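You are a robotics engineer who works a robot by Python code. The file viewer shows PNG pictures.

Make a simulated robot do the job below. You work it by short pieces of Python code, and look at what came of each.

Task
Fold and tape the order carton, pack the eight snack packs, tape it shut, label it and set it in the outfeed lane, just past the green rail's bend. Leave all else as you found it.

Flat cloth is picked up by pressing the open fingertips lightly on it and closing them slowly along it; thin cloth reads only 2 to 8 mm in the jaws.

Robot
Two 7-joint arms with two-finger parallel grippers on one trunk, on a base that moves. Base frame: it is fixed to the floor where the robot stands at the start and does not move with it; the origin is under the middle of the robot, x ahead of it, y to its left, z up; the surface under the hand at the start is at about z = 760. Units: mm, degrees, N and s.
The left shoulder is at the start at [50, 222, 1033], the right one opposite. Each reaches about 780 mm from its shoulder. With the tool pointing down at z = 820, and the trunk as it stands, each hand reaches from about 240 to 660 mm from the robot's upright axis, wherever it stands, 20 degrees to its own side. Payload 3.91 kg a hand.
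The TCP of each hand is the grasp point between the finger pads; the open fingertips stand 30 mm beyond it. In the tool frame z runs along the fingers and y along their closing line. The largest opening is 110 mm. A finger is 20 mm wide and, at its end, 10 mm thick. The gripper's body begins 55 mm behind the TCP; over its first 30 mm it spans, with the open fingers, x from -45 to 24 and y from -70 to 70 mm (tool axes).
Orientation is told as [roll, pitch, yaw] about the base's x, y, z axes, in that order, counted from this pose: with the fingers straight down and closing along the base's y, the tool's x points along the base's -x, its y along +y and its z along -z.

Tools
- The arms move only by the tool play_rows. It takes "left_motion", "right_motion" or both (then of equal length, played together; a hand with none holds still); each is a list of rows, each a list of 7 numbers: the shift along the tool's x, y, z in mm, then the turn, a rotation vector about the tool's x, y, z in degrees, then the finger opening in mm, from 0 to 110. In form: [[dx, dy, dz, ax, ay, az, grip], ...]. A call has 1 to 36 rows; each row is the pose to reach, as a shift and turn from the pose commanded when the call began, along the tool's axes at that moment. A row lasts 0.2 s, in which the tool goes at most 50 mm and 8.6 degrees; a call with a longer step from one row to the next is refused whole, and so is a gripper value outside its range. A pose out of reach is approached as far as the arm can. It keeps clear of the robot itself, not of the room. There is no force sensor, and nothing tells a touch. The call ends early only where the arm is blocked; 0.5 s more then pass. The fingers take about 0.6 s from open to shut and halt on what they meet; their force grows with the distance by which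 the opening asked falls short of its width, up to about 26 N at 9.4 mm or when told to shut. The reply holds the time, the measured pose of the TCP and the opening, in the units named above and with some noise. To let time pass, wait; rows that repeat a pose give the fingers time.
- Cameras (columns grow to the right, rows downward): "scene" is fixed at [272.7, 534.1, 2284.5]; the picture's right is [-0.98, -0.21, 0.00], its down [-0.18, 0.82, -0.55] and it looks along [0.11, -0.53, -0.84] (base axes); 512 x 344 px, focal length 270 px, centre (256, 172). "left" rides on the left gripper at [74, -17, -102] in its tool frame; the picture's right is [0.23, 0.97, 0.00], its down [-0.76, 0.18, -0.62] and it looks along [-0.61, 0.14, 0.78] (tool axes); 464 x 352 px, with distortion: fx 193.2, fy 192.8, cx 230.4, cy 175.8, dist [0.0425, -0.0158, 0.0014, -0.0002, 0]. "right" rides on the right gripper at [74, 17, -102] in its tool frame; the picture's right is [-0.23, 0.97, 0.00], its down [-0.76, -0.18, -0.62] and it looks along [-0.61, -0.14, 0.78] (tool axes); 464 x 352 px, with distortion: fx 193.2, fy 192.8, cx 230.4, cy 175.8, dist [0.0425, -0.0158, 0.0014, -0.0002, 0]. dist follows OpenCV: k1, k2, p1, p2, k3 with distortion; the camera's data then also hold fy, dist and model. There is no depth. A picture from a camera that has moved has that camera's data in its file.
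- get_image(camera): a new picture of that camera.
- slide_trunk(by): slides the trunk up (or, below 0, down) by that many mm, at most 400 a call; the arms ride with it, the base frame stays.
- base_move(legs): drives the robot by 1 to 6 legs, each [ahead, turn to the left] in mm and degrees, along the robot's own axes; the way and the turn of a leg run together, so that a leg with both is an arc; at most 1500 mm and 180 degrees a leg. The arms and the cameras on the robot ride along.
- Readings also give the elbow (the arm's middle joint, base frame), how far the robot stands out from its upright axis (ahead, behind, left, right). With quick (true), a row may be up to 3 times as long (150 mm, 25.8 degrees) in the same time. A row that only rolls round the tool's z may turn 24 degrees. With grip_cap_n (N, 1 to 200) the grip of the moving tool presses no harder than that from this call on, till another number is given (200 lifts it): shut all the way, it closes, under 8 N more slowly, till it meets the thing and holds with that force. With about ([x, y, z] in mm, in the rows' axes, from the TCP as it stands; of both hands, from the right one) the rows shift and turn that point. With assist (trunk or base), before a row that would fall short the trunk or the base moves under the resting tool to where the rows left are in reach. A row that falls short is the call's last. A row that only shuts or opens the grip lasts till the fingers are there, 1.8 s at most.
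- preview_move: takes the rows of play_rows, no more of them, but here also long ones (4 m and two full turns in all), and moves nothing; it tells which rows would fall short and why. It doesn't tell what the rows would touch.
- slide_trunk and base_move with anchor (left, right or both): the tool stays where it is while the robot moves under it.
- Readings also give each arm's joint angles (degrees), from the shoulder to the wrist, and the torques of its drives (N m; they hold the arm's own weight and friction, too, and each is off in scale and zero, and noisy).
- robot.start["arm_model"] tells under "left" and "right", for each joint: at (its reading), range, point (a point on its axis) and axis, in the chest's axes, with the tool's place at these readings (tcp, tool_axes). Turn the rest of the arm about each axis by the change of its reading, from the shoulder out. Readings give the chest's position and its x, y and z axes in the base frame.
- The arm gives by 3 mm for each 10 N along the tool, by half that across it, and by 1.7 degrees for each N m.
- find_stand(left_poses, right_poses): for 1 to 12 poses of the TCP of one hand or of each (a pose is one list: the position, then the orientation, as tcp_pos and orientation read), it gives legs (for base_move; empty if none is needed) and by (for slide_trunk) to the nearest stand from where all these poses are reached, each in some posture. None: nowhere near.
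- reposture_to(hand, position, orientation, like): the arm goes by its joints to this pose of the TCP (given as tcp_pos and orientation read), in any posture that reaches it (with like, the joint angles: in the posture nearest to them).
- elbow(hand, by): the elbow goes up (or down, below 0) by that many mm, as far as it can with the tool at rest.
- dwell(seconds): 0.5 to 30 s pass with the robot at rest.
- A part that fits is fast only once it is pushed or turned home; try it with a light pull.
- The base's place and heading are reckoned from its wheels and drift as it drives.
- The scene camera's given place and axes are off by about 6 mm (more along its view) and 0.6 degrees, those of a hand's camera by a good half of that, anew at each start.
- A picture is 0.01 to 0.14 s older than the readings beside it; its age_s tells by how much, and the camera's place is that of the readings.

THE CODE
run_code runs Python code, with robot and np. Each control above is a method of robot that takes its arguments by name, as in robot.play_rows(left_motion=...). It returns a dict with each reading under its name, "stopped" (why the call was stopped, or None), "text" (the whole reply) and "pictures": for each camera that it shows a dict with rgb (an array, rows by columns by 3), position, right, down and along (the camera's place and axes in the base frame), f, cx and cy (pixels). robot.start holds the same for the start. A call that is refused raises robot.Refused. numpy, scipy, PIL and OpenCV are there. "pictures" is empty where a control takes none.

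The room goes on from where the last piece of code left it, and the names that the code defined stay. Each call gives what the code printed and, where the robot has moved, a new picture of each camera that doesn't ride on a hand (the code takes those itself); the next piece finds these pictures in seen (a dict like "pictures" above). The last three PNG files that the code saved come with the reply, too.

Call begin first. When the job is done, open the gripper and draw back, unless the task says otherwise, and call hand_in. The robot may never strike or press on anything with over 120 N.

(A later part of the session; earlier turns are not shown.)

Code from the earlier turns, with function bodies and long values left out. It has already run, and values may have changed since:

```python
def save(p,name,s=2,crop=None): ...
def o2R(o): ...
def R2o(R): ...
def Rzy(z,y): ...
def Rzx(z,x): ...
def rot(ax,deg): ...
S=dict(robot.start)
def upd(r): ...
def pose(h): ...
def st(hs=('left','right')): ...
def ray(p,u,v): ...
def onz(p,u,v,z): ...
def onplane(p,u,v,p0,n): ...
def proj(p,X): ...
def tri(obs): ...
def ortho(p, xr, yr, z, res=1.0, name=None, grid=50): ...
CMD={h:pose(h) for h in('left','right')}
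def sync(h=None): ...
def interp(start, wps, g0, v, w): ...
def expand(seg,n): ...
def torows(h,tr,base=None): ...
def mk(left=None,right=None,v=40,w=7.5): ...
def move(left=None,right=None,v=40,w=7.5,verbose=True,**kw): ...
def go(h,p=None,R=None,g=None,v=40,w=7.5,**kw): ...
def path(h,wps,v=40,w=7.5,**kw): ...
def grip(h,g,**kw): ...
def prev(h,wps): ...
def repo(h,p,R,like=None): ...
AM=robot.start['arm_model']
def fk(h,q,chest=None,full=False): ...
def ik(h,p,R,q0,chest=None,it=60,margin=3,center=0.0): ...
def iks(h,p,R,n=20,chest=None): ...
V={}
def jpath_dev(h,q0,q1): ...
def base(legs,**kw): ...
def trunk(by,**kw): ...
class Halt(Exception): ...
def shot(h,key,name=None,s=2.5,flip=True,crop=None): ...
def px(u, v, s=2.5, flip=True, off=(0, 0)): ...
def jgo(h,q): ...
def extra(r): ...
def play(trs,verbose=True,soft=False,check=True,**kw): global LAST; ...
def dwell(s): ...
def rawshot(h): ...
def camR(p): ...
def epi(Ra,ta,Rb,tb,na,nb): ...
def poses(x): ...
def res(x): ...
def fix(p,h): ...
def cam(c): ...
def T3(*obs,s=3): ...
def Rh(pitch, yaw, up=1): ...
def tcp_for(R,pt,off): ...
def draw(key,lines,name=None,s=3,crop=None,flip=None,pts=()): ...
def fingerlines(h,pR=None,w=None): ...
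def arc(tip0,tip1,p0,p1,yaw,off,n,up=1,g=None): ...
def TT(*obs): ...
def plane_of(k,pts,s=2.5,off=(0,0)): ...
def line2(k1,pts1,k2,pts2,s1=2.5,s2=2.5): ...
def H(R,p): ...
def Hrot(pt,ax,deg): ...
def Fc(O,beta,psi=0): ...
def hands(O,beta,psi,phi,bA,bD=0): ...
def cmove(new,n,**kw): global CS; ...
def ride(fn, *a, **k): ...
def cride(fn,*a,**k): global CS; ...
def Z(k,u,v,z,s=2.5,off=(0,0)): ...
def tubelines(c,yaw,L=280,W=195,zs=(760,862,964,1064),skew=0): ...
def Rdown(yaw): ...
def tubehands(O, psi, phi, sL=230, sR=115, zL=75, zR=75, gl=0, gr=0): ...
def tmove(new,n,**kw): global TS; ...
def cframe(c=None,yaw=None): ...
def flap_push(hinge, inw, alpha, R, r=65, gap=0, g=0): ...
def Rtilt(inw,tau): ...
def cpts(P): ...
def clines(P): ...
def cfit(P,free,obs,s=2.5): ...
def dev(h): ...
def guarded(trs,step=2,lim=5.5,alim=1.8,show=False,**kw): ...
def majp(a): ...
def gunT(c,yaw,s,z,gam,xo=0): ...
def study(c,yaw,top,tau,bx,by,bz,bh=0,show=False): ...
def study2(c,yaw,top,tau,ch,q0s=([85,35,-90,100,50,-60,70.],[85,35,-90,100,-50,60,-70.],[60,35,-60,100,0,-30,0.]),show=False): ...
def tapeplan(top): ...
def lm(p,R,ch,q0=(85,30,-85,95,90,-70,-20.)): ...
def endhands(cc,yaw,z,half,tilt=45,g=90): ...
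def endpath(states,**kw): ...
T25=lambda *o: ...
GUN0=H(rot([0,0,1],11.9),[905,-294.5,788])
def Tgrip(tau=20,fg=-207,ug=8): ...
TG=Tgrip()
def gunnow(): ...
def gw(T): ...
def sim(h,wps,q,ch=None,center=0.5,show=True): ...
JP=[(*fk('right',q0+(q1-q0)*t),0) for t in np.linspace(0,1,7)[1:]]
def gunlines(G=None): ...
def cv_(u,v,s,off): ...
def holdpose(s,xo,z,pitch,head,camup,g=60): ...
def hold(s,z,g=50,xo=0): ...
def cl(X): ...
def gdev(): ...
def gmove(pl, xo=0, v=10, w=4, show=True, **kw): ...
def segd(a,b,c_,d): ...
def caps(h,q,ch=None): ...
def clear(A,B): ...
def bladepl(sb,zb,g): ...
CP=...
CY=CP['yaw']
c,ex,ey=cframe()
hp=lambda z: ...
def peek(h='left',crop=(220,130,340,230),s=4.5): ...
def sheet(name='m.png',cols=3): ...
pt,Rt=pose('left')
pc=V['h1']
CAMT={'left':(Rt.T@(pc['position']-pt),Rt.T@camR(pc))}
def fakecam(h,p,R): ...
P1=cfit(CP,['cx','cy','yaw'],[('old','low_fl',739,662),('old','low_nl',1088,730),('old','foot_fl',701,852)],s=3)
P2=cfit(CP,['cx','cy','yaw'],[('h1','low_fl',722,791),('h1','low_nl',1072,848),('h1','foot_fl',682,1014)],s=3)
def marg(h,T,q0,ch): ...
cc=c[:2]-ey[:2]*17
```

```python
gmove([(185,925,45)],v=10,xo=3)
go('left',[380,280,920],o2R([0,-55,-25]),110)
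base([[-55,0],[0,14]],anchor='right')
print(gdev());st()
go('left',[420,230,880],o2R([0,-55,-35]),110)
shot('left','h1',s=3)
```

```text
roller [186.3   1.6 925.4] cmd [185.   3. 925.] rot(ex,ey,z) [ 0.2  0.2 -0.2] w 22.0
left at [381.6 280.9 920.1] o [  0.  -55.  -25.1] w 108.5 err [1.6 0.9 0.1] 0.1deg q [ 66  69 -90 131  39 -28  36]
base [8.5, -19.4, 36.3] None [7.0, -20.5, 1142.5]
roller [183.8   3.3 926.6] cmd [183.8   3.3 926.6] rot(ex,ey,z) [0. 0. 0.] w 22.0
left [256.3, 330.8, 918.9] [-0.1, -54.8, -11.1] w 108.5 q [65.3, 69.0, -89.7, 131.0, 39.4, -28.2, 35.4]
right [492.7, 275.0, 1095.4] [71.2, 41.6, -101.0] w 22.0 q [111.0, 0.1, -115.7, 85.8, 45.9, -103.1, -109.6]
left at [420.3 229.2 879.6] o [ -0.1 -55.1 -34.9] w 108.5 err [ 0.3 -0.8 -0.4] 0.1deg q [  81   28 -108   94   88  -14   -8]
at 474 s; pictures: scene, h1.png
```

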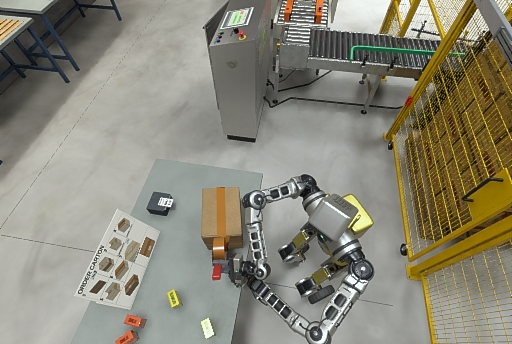

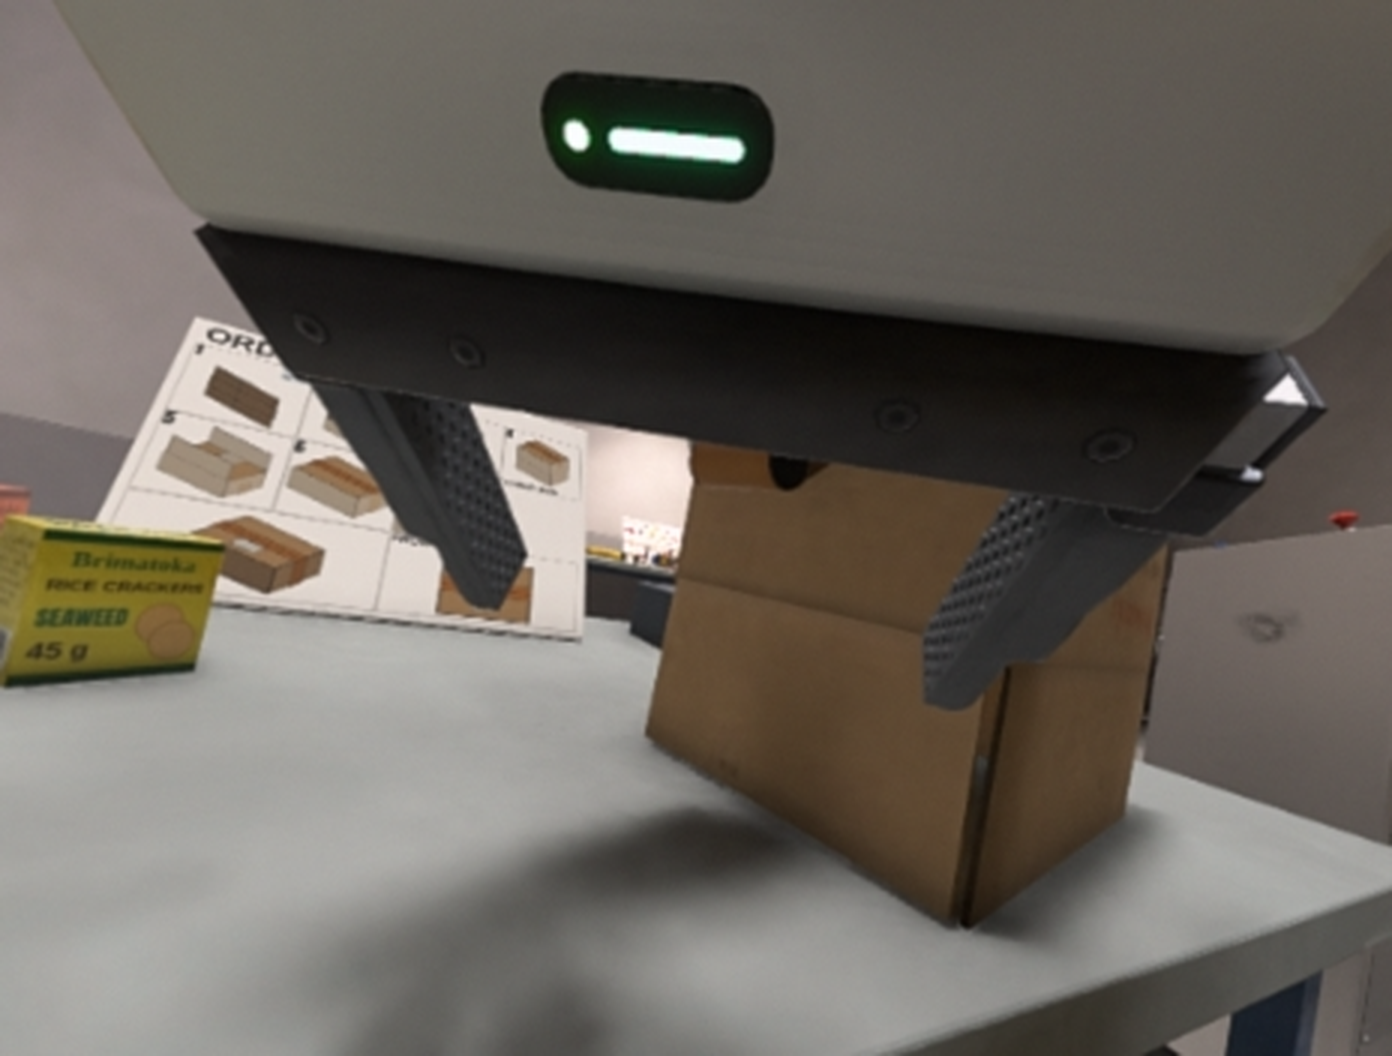

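```python
path('left',[([370,150,930],o2R([0,-55,-20]),110),([400,70,1000],o2R([0,-45,-10]),110)],v=30)
shot('left','h3',s=3)
```

```text
left at [399.   69.1 999.9] o [ -0.1 -44.8 -10.3] w 108.5 err [-1.  -0.9 -0.1] 0.4deg q [ 74   1 -79 111  40 -81  58]
at 476 s; pictures: scene, h3.png
```

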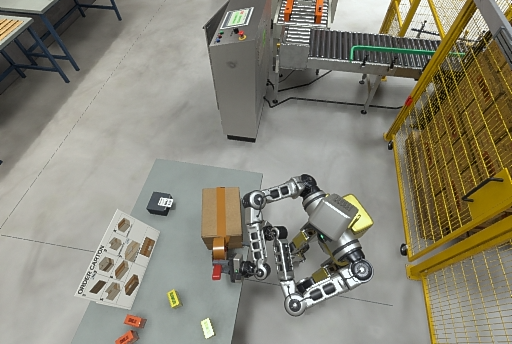

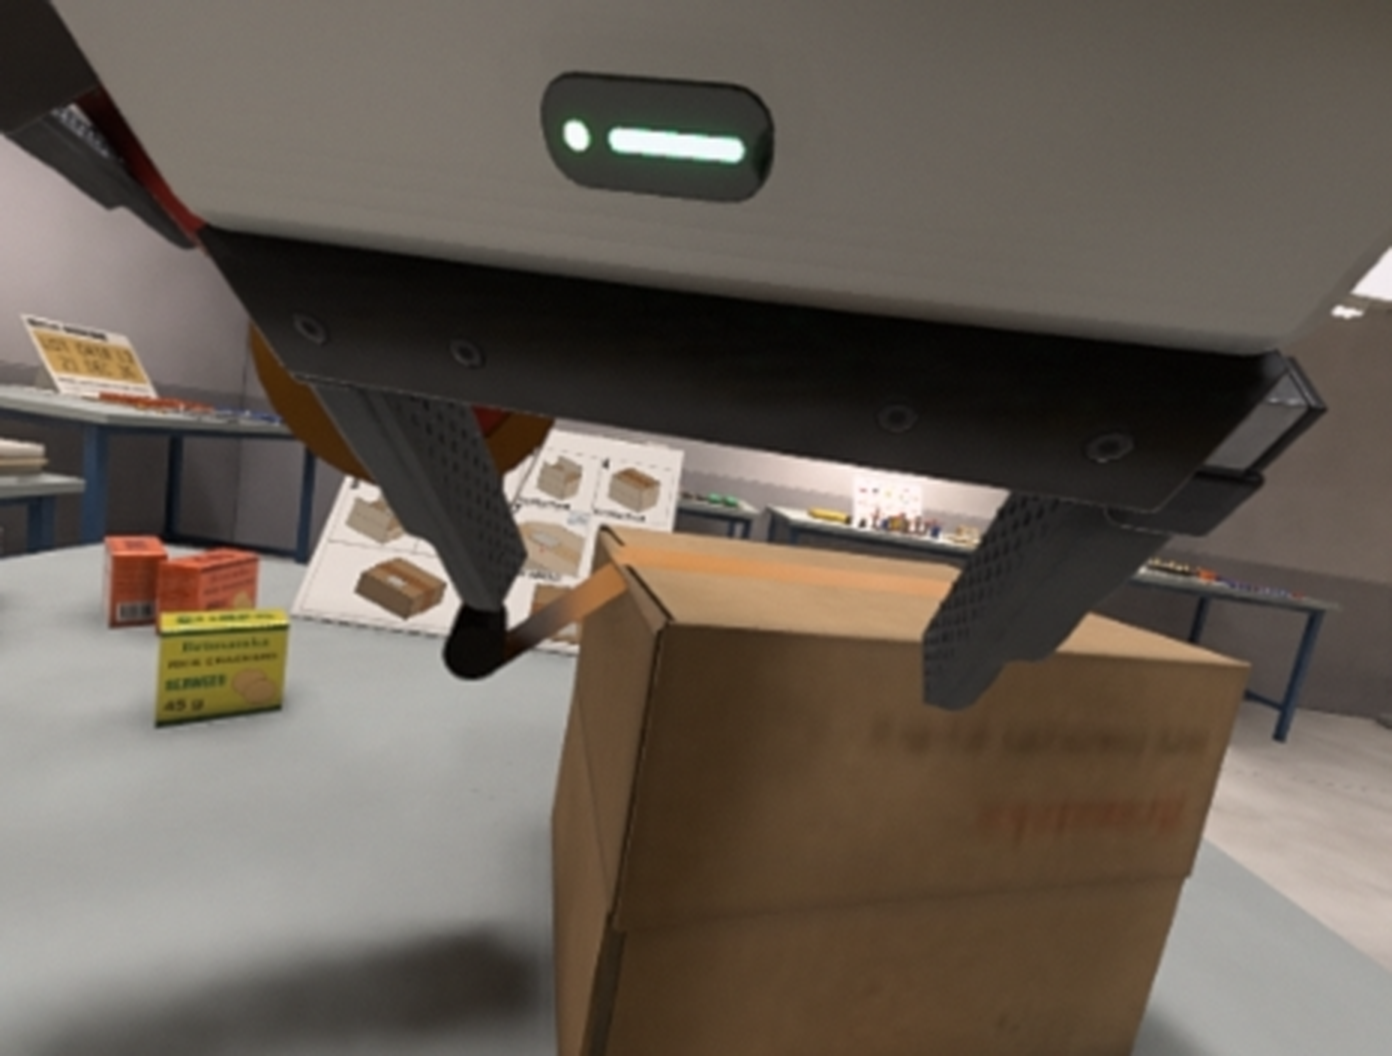

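```python
CP.update(L=283,W=202)
CP=cfit(CP,['cx','cy','yaw','skew'],[('h3','mh_nl',668,622),('h3','mh_nr',1249,664),('h3','mh_fl',603,527),('h3','low_nl',612,930),('h3','low_nr',1187,879),('h1','low_fl',678,580),('h1','foot_nr',1124,813)],s=3)
CC=np.array([CP['cx'],CP['cy']]);CY=CP['yaw'];c,ex,ey=cframe();print(gdev())
hp=lambda z:holdpose(65,-66,z,13,-18,0,100)
path('left',[(hp(1000)[0]-ex*30,hp(1000)[1],100),hp(980)],v=30)
r=upd(robot.elbow(hand='left',by=float(920-S['left_elbow'][2])));print(S['left_elbow'])
guarded({'left':[hp(z) for z in(972,967,963,960)]},step=1,lim=10,alim=2.2,show=True)
prev('right',[gw(gunT(CC,CY,s,z,g,2)) for s,z,g in [(165,985,50),(125,985,55),(141,977,65),(150,962,72),(148,908,75),(150,915,40)]])
```

```text
{'cx': 587.1, 'cy': -31.2, 'yaw': 16.9, 'skew': -2.4} res [3.  1.9 0.7 1.  2.  0.5 0.8]
roller [197.    5.8 926.4] cmd [196.4   5.4 926.6] rot(ex,ey,z) [-0.  -0.   0.3] w 22.0
left at [477.6   9.8 996.1] o [  0.6 -77.1  -1.5] w 99.5 err [-0.4 -2.4 -0.4] 0.2deg q [ 66 -12 -93  94  -8 -70  81]
[117.2, 211.8, 923.5]
0 {'left': ([-2.4, -1.6, -0.4], [0.2, -0.1, 0.0])}
1 {'left': ([-2.8, -1.0, 1.4], [-0.1, -0.4, 0.1])}
2 {'left': ([-1.6, -3.8, 4.9], [-0.1, -1.0, 0.1])}
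3 {'left': ([-1.3, -3.9, 7.7], [-0.1, -1.3, -0.0])}
done {'left': ([-1.3, -3.9, 7.7], [-0.1, -1.3, -0.0])}
every row is in reach
at 481 s; pictures: scene
```

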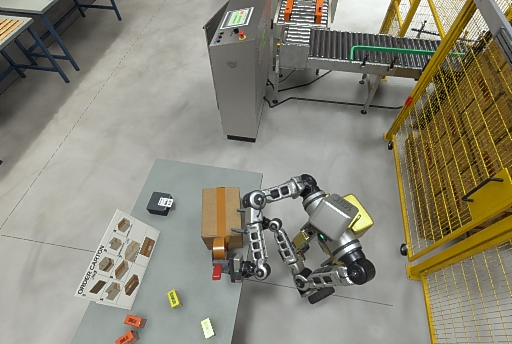

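```python
gmove([(185,960,50),(160,990,55),(130,988,60)],v=12,xo=2)
for q in[(130,975,60),(137,974.5,63),(141,974,65),(144,972,67),(146,969,69),(147,965,71),(148,960,72),(149,952,73)]: gmove([q],v=4,xo=2)
```

```text
roller [131.1   2.6 986.5] cmd [130.   2. 988.] rot(ex,ey,z) [-0.   0.2  0.5] w 22.0
roller [127.2   3.2 980.4] cmd [130.   2. 975.] rot(ex,ey,z) [-1.8 -0.3  0.3] w 22.0
roller [135.    2.  979.3] cmd [137.    2.  974.5] rot(ex,ey,z) [-1.9  0.1  0.3] w 22.0
roller [138.4   2.8 979.4] cmd [141.   2. 974.] rot(ex,ey,z) [-1.7 -0.1  0.1] w 22.0
roller [143.8   2.1 977.6] cmd [144.   2. 972.] rot(ex,ey,z) [-1.8 -0.2  0.3] w 22.0
roller [148.8   2.7 972.7] cmd [146.   2. 969.] rot(ex,ey,z) [-1.  -0.2  0.7] w 22.0
roller [149.6   2.4 972. ] cmd [147.   2. 965.] rot(ex,ey,z) [-1.7 -0.1  0.4] w 22.0
roller [149.6   2.2 958.9] cmd [148.   2. 960.] rot(ex,ey,z) [ 0.2 -0.  -0.1] w 22.0
roller [149.1   1.8 951.3] cmd [149.   2. 952.] rot(ex,ey,z) [0.1 0.2 0.2] w 22.0
at 491 s; pictures: scene
```

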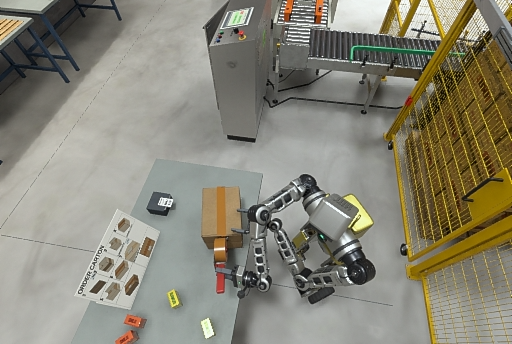

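```python
for q in[(147,954,74),(145,954,74),(143,954,75)]: gmove([q],v=4,xo=2)
print(dev('left'))
```

```text
roller [149.6   4.  951.5] cmd [147.   2. 954.] rot(ex,ey,z) [ 0.4 -0.3  0.3] w 22.0
roller [149.5   4.2 951.3] cmd [145.   2. 954.] rot(ex,ey,z) [ 0.6 -0.2  0.4] w 22.0
roller [147.1   3.3 951. ] cmd [143.   2. 954.] rot(ex,ey,z) [1.  0.  0.4] w 22.0
(array([-1.5, -2.9,  7.3]), array([-0.1, -1.6, -0.2]))
at 493 s; pictures: scene
```

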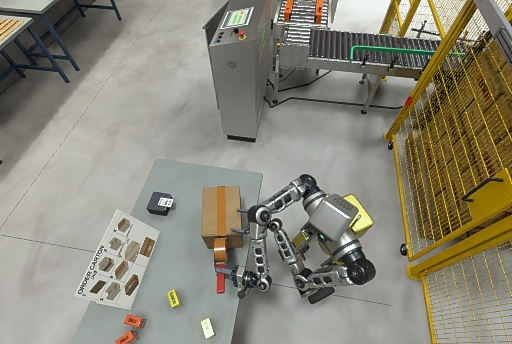

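```python
for q in[(143,943,75),(143,932,75),(143,921,75),(143,911,75)]: gmove([q],v=4,xo=2)
print(dev('left'))
gmove([(153,909,75)],v=4,xo=2)
path('left',[hp(980),(hp(985)[0]-ex*75,None,None)],v=15)
go('left',[400,70,990],o2R([0,-45,-10]),110,v=25)
shot('left','h3',s=3)
gmove([(175,900,75)],v=6,xo=2)
shot('left','h4',s=3)
```

```text
roller [147.8   3.5 939. ] cmd [143.   2. 943.] rot(ex,ey,z) [ 0.9 -0.   0.6] w 22.0
roller [147.4   3.  929.4] cmd [143.   2. 932.] rot(ex,ey,z) [ 0.8 -0.   0.6] w 22.0
roller [147.3   5.  917.3] cmd [143.   2. 921.] rot(ex,ey,z) [ 0.9 -0.   0.6] w 22.0
roller [146.6   3.5 908.3] cmd [143.   2. 911.] rot(ex,ey,z) [ 0.9 -0.   0.6] w 22.0
(array([-1.5, -2.8,  7.3]), array([-0.1, -1.6, -0.2]))
roller [154.1   2.1 908.3] cmd [153.   2. 909.] rot(ex,ey,z) [0.2 0.1 0.1] w 22.0
left at [ 405.4   -9.6 1002.1] o [  0.8 -77.2  -1.7] w 99.5 err [-0.9  0.1  0.6] 0.3deg q [ 31 -14 -79 108 -28 -74  49]
left at [398.8  69.8 988.8] o [ -0.3 -45.2 -10.1] w 107.5 err [-1.2 -0.2 -1.2] 0.4deg q [ 40 -11 -57 111  15 -96  26]
PREVIEW (rows from 0 of 4): right hand would fall short: row 2, 3, 4 (row 2: the arm would meet the other arm; short by 4.0 mm and 0.0 degrees; another posture of the arm reaches the last pose; with assist the robot looks for a place from which the rows are in reach)
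Traceback (most recent call last):
  File "code110", line 8, in <module>
    gmove([(175,900,75)],v=6,xo=2)
    ~~~~~^^^^^^^^^^^^^^^^^^^^^^^^^
  File "code81", line 17, in gmove
    play({'right':tr},False,**kw)
    ~~~~^^^^^^^^^^^^^^^^^^^^^^^^^
  File "code16", line 18, in play
    print('PREVIEW (rows from %d of %d):'%(i,n),t);raise Halt()
                                                   ^^^^^^^^^^^^
Halt
at 501 s; pictures: scene, h3.png
```

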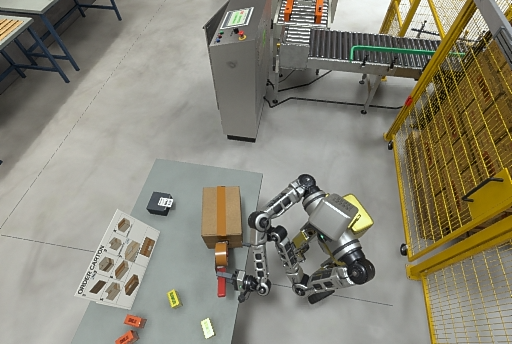

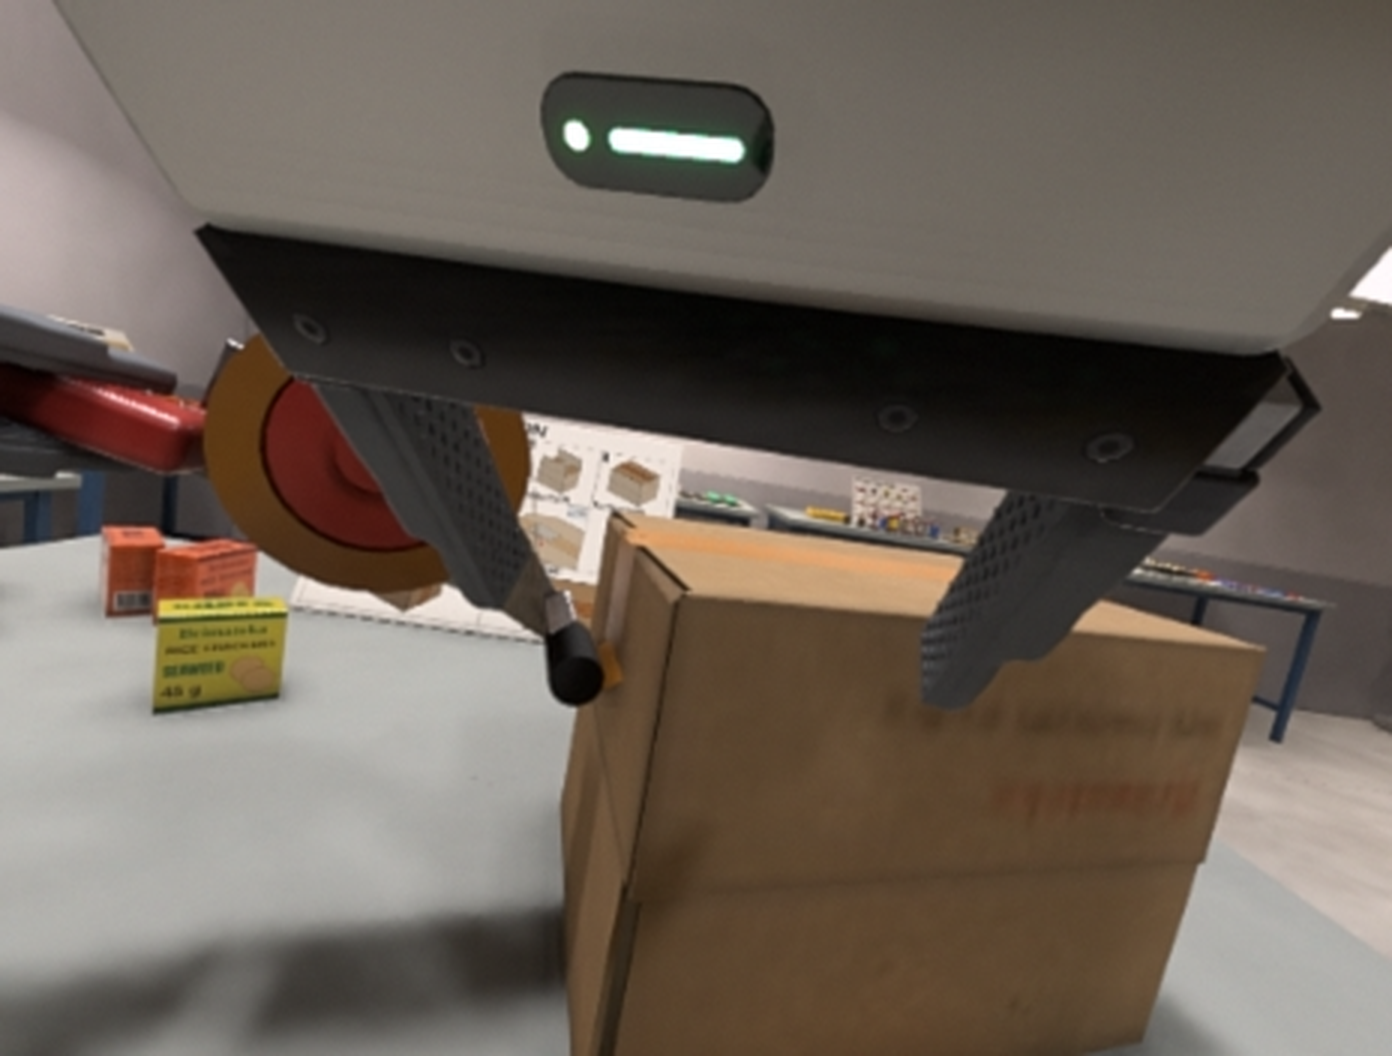

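```python
cr=(140,150,260,260)
for q in[(155,912,55),(153,908,40),bladepl(136,930,32),bladepl(133,930,28)]:
    gmove([q],v=5,xo=2);peek(crop=cr)
gmove([bladepl(143,930,28)],v=5,xo=2);peek(crop=cr)
gmove([bladepl(155,930,28)],v=5,xo=2);peek(crop=cr)
sheet()
```

```text
roller [155.1   2.5 912.3] cmd [155.   2. 912.] rot(ex,ey,z) [-0.2 -0.2 -0. ] w 22.0
roller [152.9   2.6 905.6] cmd [153.   2. 908.] rot(ex,ey,z) [0.2 0.2 0.3] w 22.0
roller [152.1   2.8 905.9] cmd [150.3   2.  906.7] rot(ex,ey,z) [ 0.  -0.1 -0.1] w 22.0
roller [149.2   2.6 907.3] cmd [148.9   2.  907.7] rot(ex,ey,z) [-0.2  0.3  0.2] w 22.0
roller [159.8   3.  907.2] cmd [158.9   2.  907.7] rot(ex,ey,z) [-0.2  0.2  0.1] w 22.0
roller [172.3   2.4 906.8] cmd [170.9   2.  907.7] rot(ex,ey,z) [-0.   0.2  0.4] w 22.0
at 508 s; pictures: scene, m.png
```

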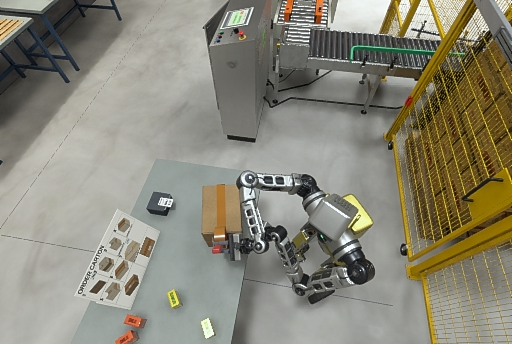

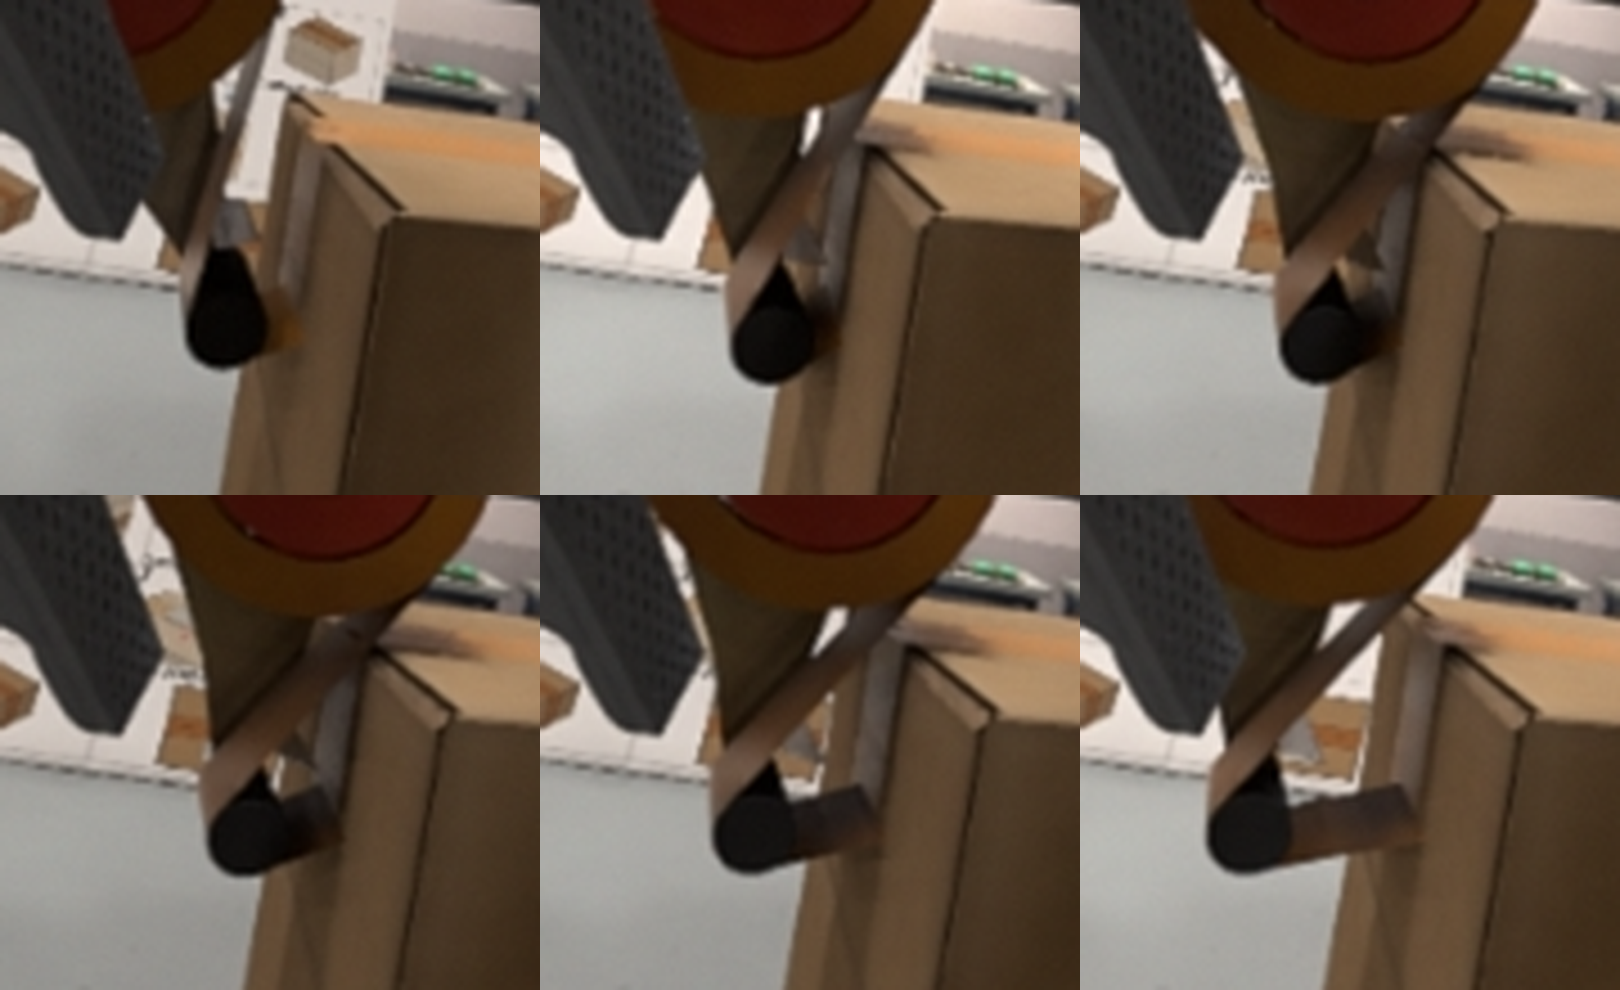

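```python
shot('left','h3',s=3)
for q in[bladepl(140,952,28),bladepl(128,952,28),bladepl(123,952,28),bladepl(119,952,26),bladepl(117,948,24),bladepl(140,948,24)]:
    gmove([q],v=5,xo=2);peek(crop=(150,150,270,260))
sheet()
```

```text
roller [155.7   1.8 928.7] cmd [155.9   2.  929.7] rot(ex,ey,z) [-0.2  0.2  0.2] w 22.0
roller [144.5   2.2 928.6] cmd [143.9   2.  929.7] rot(ex,ey,z) [-0.2  0.2  0.2] w 22.0
roller [139.3   2.1 928.8] cmd [138.9   2.  929.7] rot(ex,ey,z) [-0.   0.3  0.2] w 22.0
roller [137.1   3.3 928.8] cmd [135.7   2.  930.3] rot(ex,ey,z) [-0.   0.1  0.3] w 22.0
roller [134.4   3.5 925.4] cmd [134.4   2.  926.9] rot(ex,ey,z) [-0.   0.1  0.2] w 22.0
roller [158.    2.2 925.1] cmd [157.4   2.  926.9] rot(ex,ey,z) [-0.2  0.1 -0. ] w 22.0
at 514 s; pictures: scene, h3.png, m.png
```

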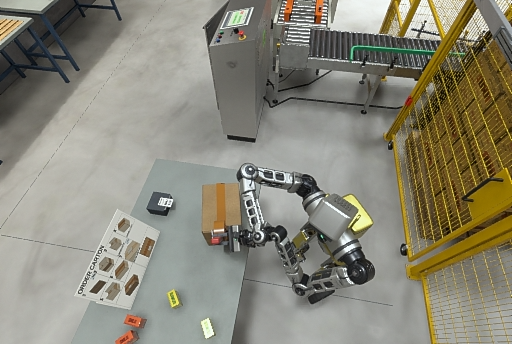

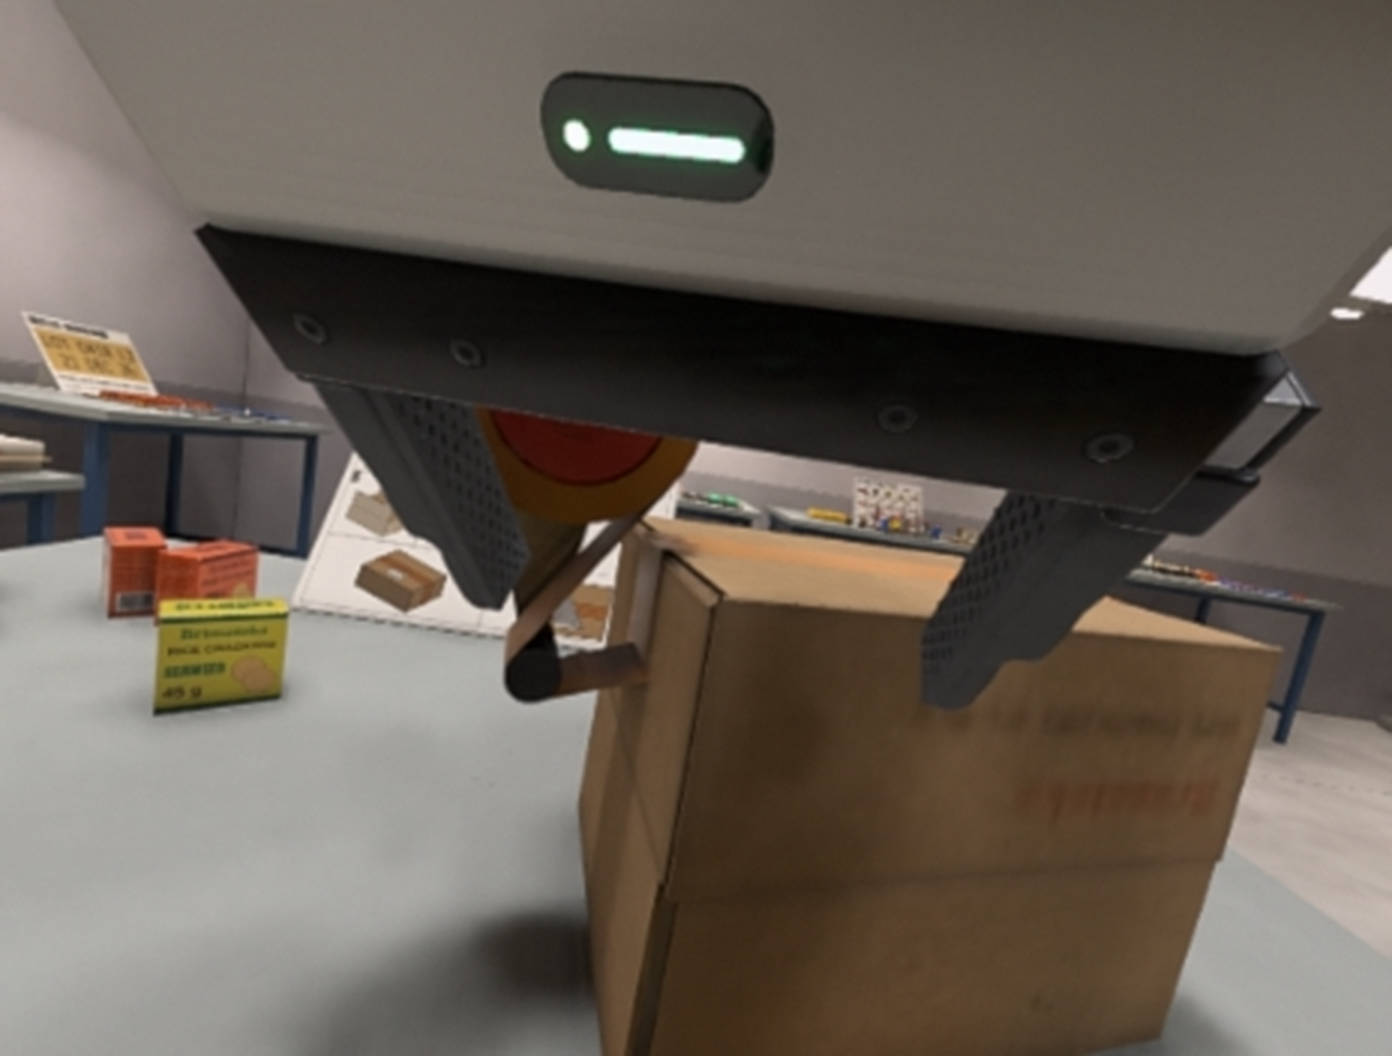

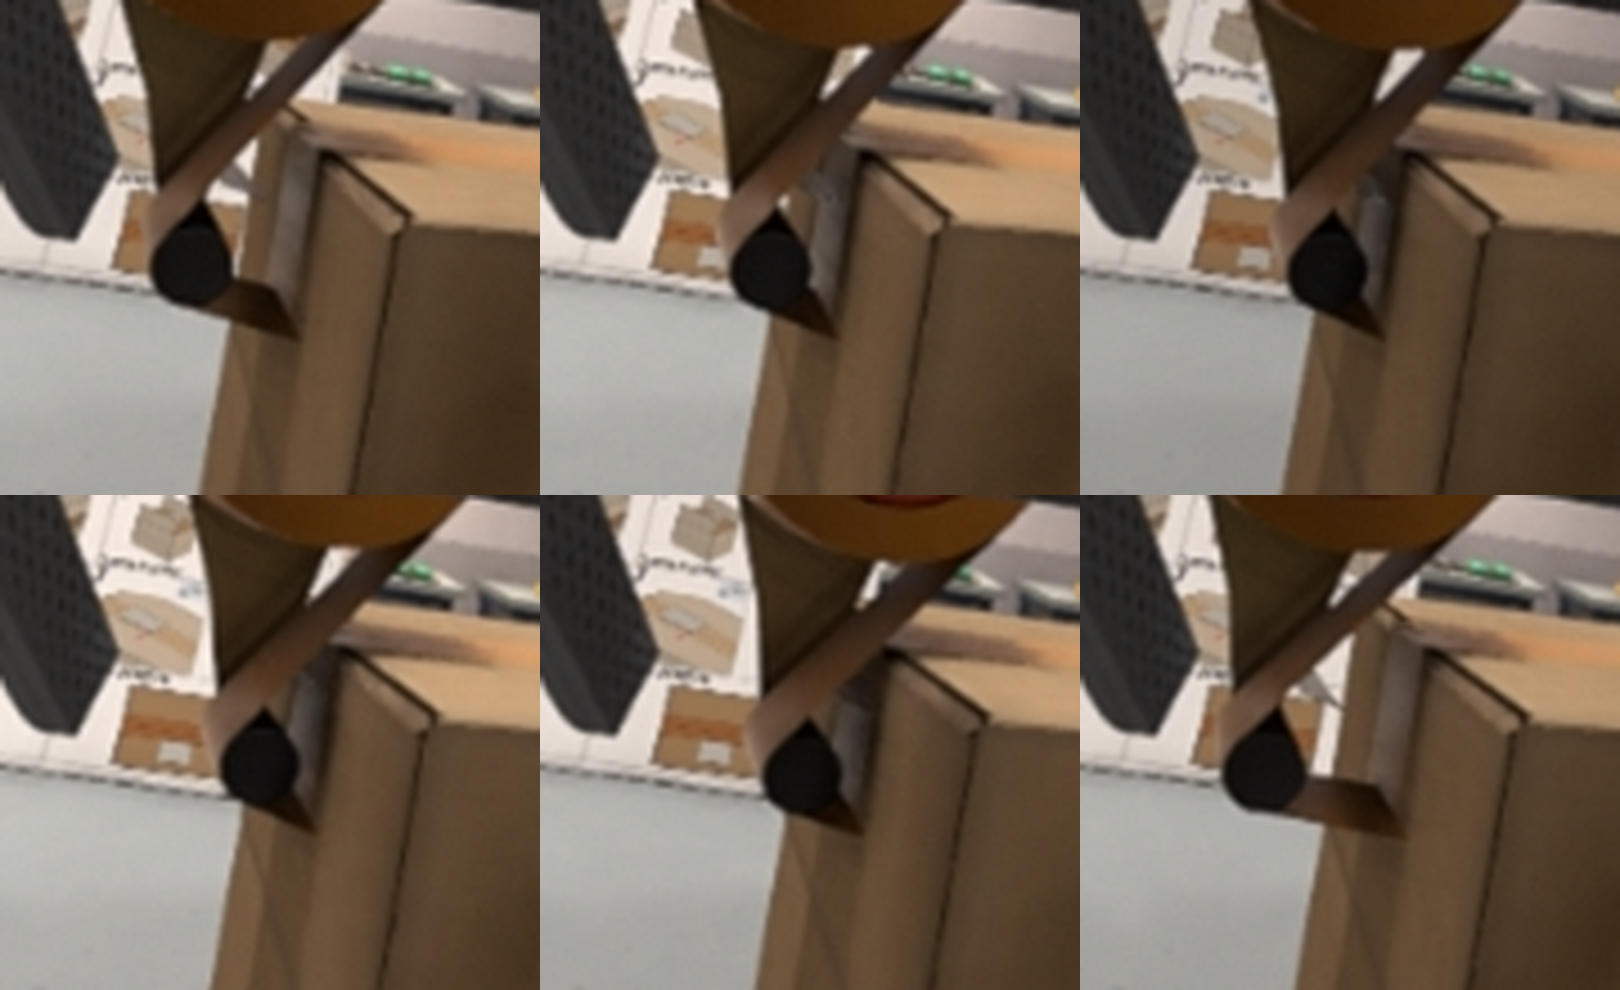

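```python
CC=CC-ey[:2]*24.5;c,ex,ey=cframe();print(gdev())
hp=lambda z:holdpose(80,-66,z,13,-18,0,100)
path('left',[(hp(1000)[0]-ex*40,hp(1000)[1],100),hp(980)],v=30)
guarded({'left':[hp(z) for z in(972,967,963,960)]},step=1,lim=10,alim=2.2)
for q in[bladepl(145,948,24),bladepl(140,948,24),bladepl(136,948,24),bladepl(133,948,23)]: gmove([q],v=5,xo=2)
dwell(0.6)
gmove([bladepl(165,948,24)],v=6,xo=2)
path('left',[hp(980),(hp(985)[0]-ex*75,None,None)],v=15)
go('left',[405,50,990],o2R([0,-45,-10]),110,v=25)
shot('left','h3',s=3)
```

```text
roller [182.5   2.2 925.1] cmd [181.9   2.  926.9] rot(ex,ey,z) [-0.2  0.1 -0. ] w 22.0
left at [478.6   3.1 996.5] o [  0.  -77.1  -1.2] w 99.5 err [-2.2 -0.   0. ] 0.2deg q [ 37 -18 -72  93 -23 -62  50]
done {'left': ([-3.5, -2.5, 8.0], [-0.1, -1.2, -0.3])}
roller [161.7   2.  926.3] cmd [162.4   2.  926.9] rot(ex,ey,z) [-0.3  0.1  0.1] w 22.0
roller [159.5   2.6 926.8] cmd [157.4   2.  926.9] rot(ex,ey,z) [ 0.3 -0.1  0.1] w 22.0
roller [158.3   3.2 924.3] cmd [153.4   2.  926.9] rot(ex,ey,z) [ 0.9 -0.   0.1] w 22.0
roller [158.2   2.8 925.7] cmd [150.8   2.  927.2] rot(ex,ey,z) [ 1.  -0.   0.2] w 22.0
roller [182.8   2.4 925.9] cmd [182.4   2.  926.9] rot(ex,ey,z) [-0.1 -0.   0.1] w 21.7
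left at [ 409.   -20.8 1001.1] o [  0.  -77.   -1.3] w 99.5 err [-0.1 -2.  -0.4] 0.2deg q [ 30 -15 -79 107 -29 -73  49]
left at [401.3  49.  990.9] o [  0.  -45.1 -10.3] w 107.5 err [-3.7 -1.   0.9] 0.3deg q [ 42 -14 -60 109  14 -96  29]
at 526 s; pictures: scene, h3.png
```

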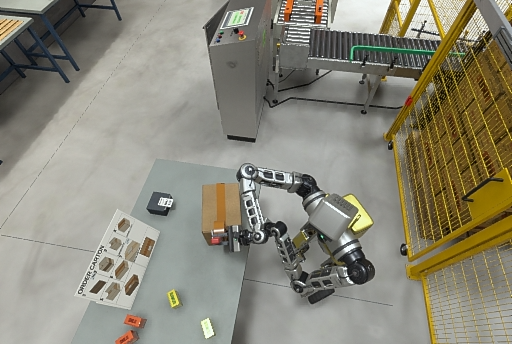

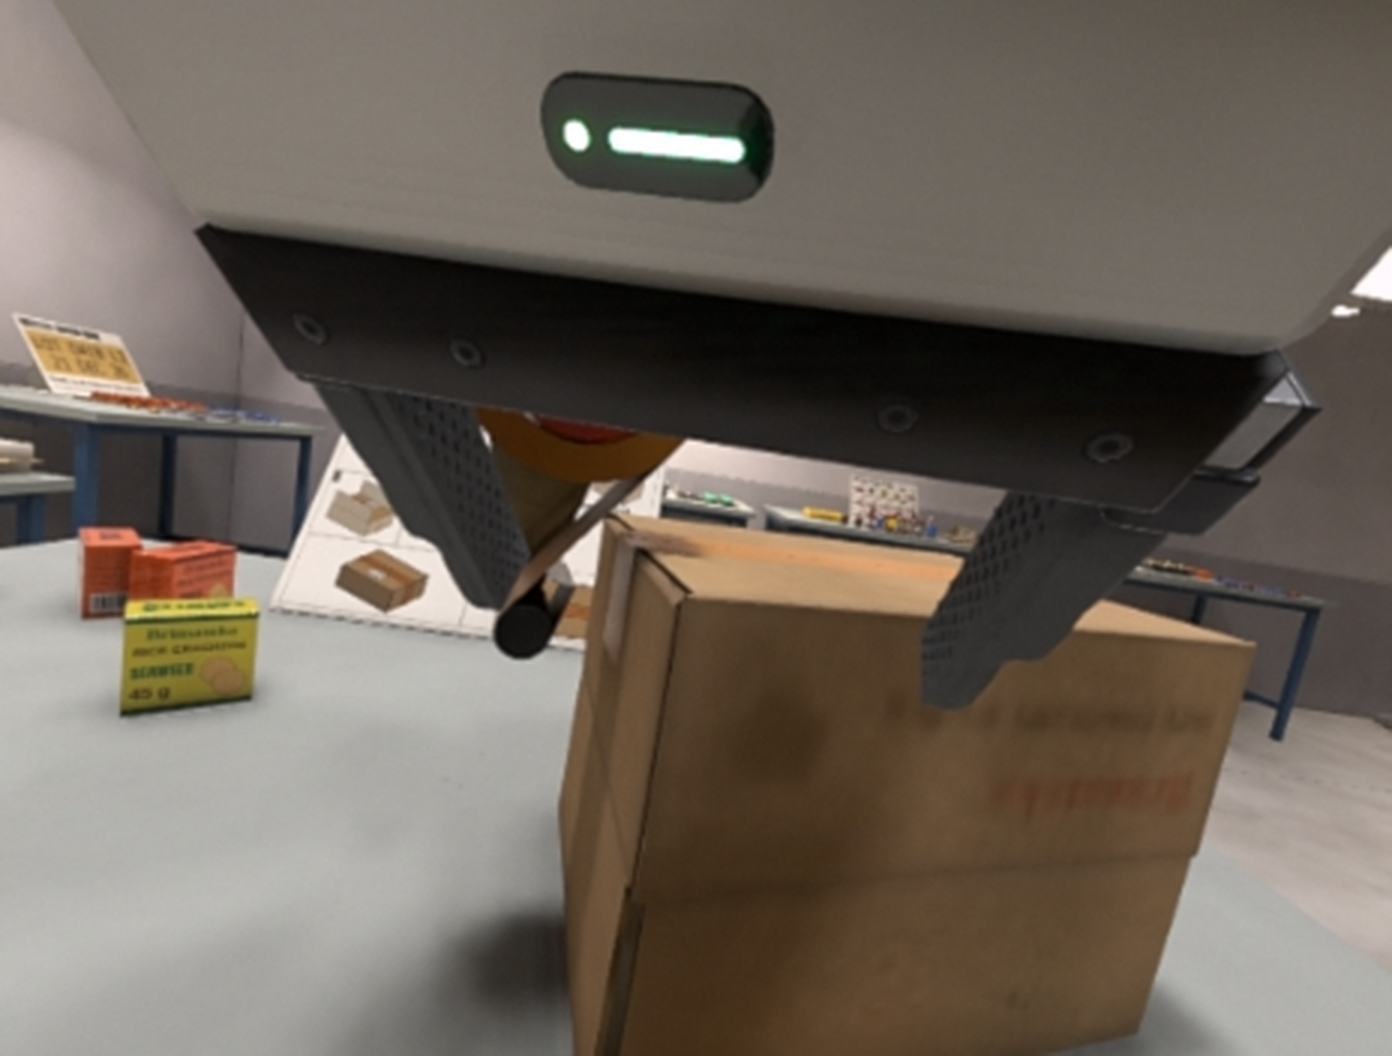

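```python
go('left',[370,230,930],o2R([0,-50,-25]),110,v=30)
gmove([(200,1020,15),(100,1060,5)],v=30,w=6,xo=2)
go('left',[330,400,1000],o2R([0,-35,-20]),110,v=35)
base([[0,-14],[55,0]],anchor='right')
gmove([(-180,1060,-10)],v=30,w=6,xo=2)
path('right',JP[::-1][1:]+[([620,-200,1110],o2R([0,-20,35]),0)],v=35)
base([[0,-22.5],[40,0]])
st()
```

```text
left at [368.1 228.2 930.2] o [  0.  -50.3 -25. ] w 107.5 err [-1.9 -1.8  0.2] 0.3deg q [ 33  21 -41 115  47 -72  -5]
roller [  99.2    2.2 1056.9] cmd [ 100.    2. 1060.] rot(ex,ey,z) [-0.1  0.1  0.5] w 21.7
left at [ 329.4  398.9 1001.7] o [ -0.1 -35.2 -20.1] w 107.5 err [-0.6 -1.1  1.7] 0.3deg q [ 50  34 -30 102  68 -92 -13]
base [56.6, -0.7, 22.7] None [58.0, 2.0, 1144.0]
roller [-177.6    2.7 1060.9] cmd [-180.    2. 1060.] rot(ex,ey,z) [ 0.1 -0.1 -0.3] w 21.7
right at [ 618.  -197.  1111.5] o [  0.  -19.8  35.2] w 21.7 err [-2.   3.   1.5] 0.3deg q [115  77 -92 100  96 -92  12]
base [93.2, 1.1, 0.0] None [97.7, 1.2, 1145.2]
left [604.9, 144.2, 1000.1] [0.0, -35.0, -56.6] w 107.5 q [50.2, 33.6, -30.7, 102.2, 68.0, -91.5, -12.9]
right [540.1, -397.4, 1109.6] [0.1, -19.9, 12.4] w 21.7 q [115.1, 77.2, -91.6, 100.0, 95.9, -91.9, 11.5]
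at 547 s; pictures: scene
```

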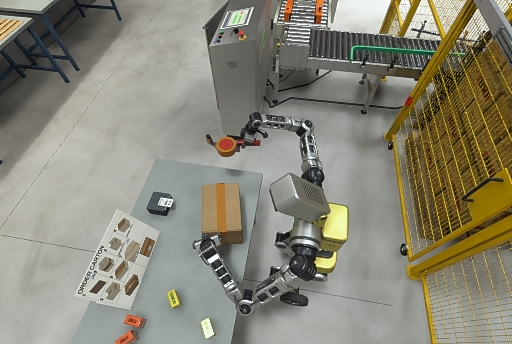

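```python
go('left',[520,260,1060],o2R([0,-30,-60]),110)
T=GUN0@TG;pG,RG=T[:3,3],T[:3,:3]
path('right',[(pG+[-30,-20,150],RG,0),(pG+[0,0,25],RG,0)],v=30)
guarded({'right':[(pG+[0,0,z],RG,0) for z in(15,8,4,1,-1)]},step=1,show=True)
play({'right':[(*CMD['right'],g) for g in(25,35,55,55)]})
go('right',pG-RG[:,2]*100,RG,55,v=20)
go('right',[600,-330,1000],o2R([0,-25,50]),110)
shot('right','h2',s=2.5);shot('left','h1',s=2.5)
```

```text
left at [ 518.9  260.6 1059.3] o [  0.2 -30.1 -60.1] w 107.5 err [-1.1  0.6 -0.7] 0.2deg q [  47   56  -18  113   90 -101  -17]
right at [ 695.7 -307.1  822.2] o [  0.  -20.   12.1] w 21.7 err [-0.2 -1.1  1.2] 0.2deg q [  79   43 -101   65   86  -50   14]
0 {'right': ([-0.1, -1.4, 1.9], [0.0, -0.0, 0.2])}
1 {'right': ([-0.3, -1.6, 1.0], [0.0, -0.0, 0.2])}
2 {'right': ([-0.5, -0.6, 1.7], [0.0, -0.0, 0.2])}
3 {'right': ([-0.6, -1.8, 1.7], [0.0, -0.0, 0.2])}
4 {'right': ([0.5, -0.2, 2.1], [0.0, -0.0, 0.2])}
done {'right': ([0.5, -0.2, 2.1], [0.0, -0.0, 0.2])}
right at [ 696.5 -305.9  797.6] o [  0.  -20.   12.1] w 54.9 err [0.6 0.1 2.6] 0.2deg q [  75   41 -101   61   85  -47   12]
right at [ 661.6 -314.6  892. ] o [ -0.1 -20.   12.1] w 54.9 err [-0.8 -1.6  2. ] 0.2deg q [  86   53 -100   81   83  -58   20]
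right at [ 599.7 -329.8 1000.9] o [ -0.3 -25.1  50.1] w 109.9 err [-0.3  0.2  0.9] 0.3deg q [ 92  68 -89  92 102 -70 -28]
at 560 s; pictures: scene, h2.png, h1.png
```

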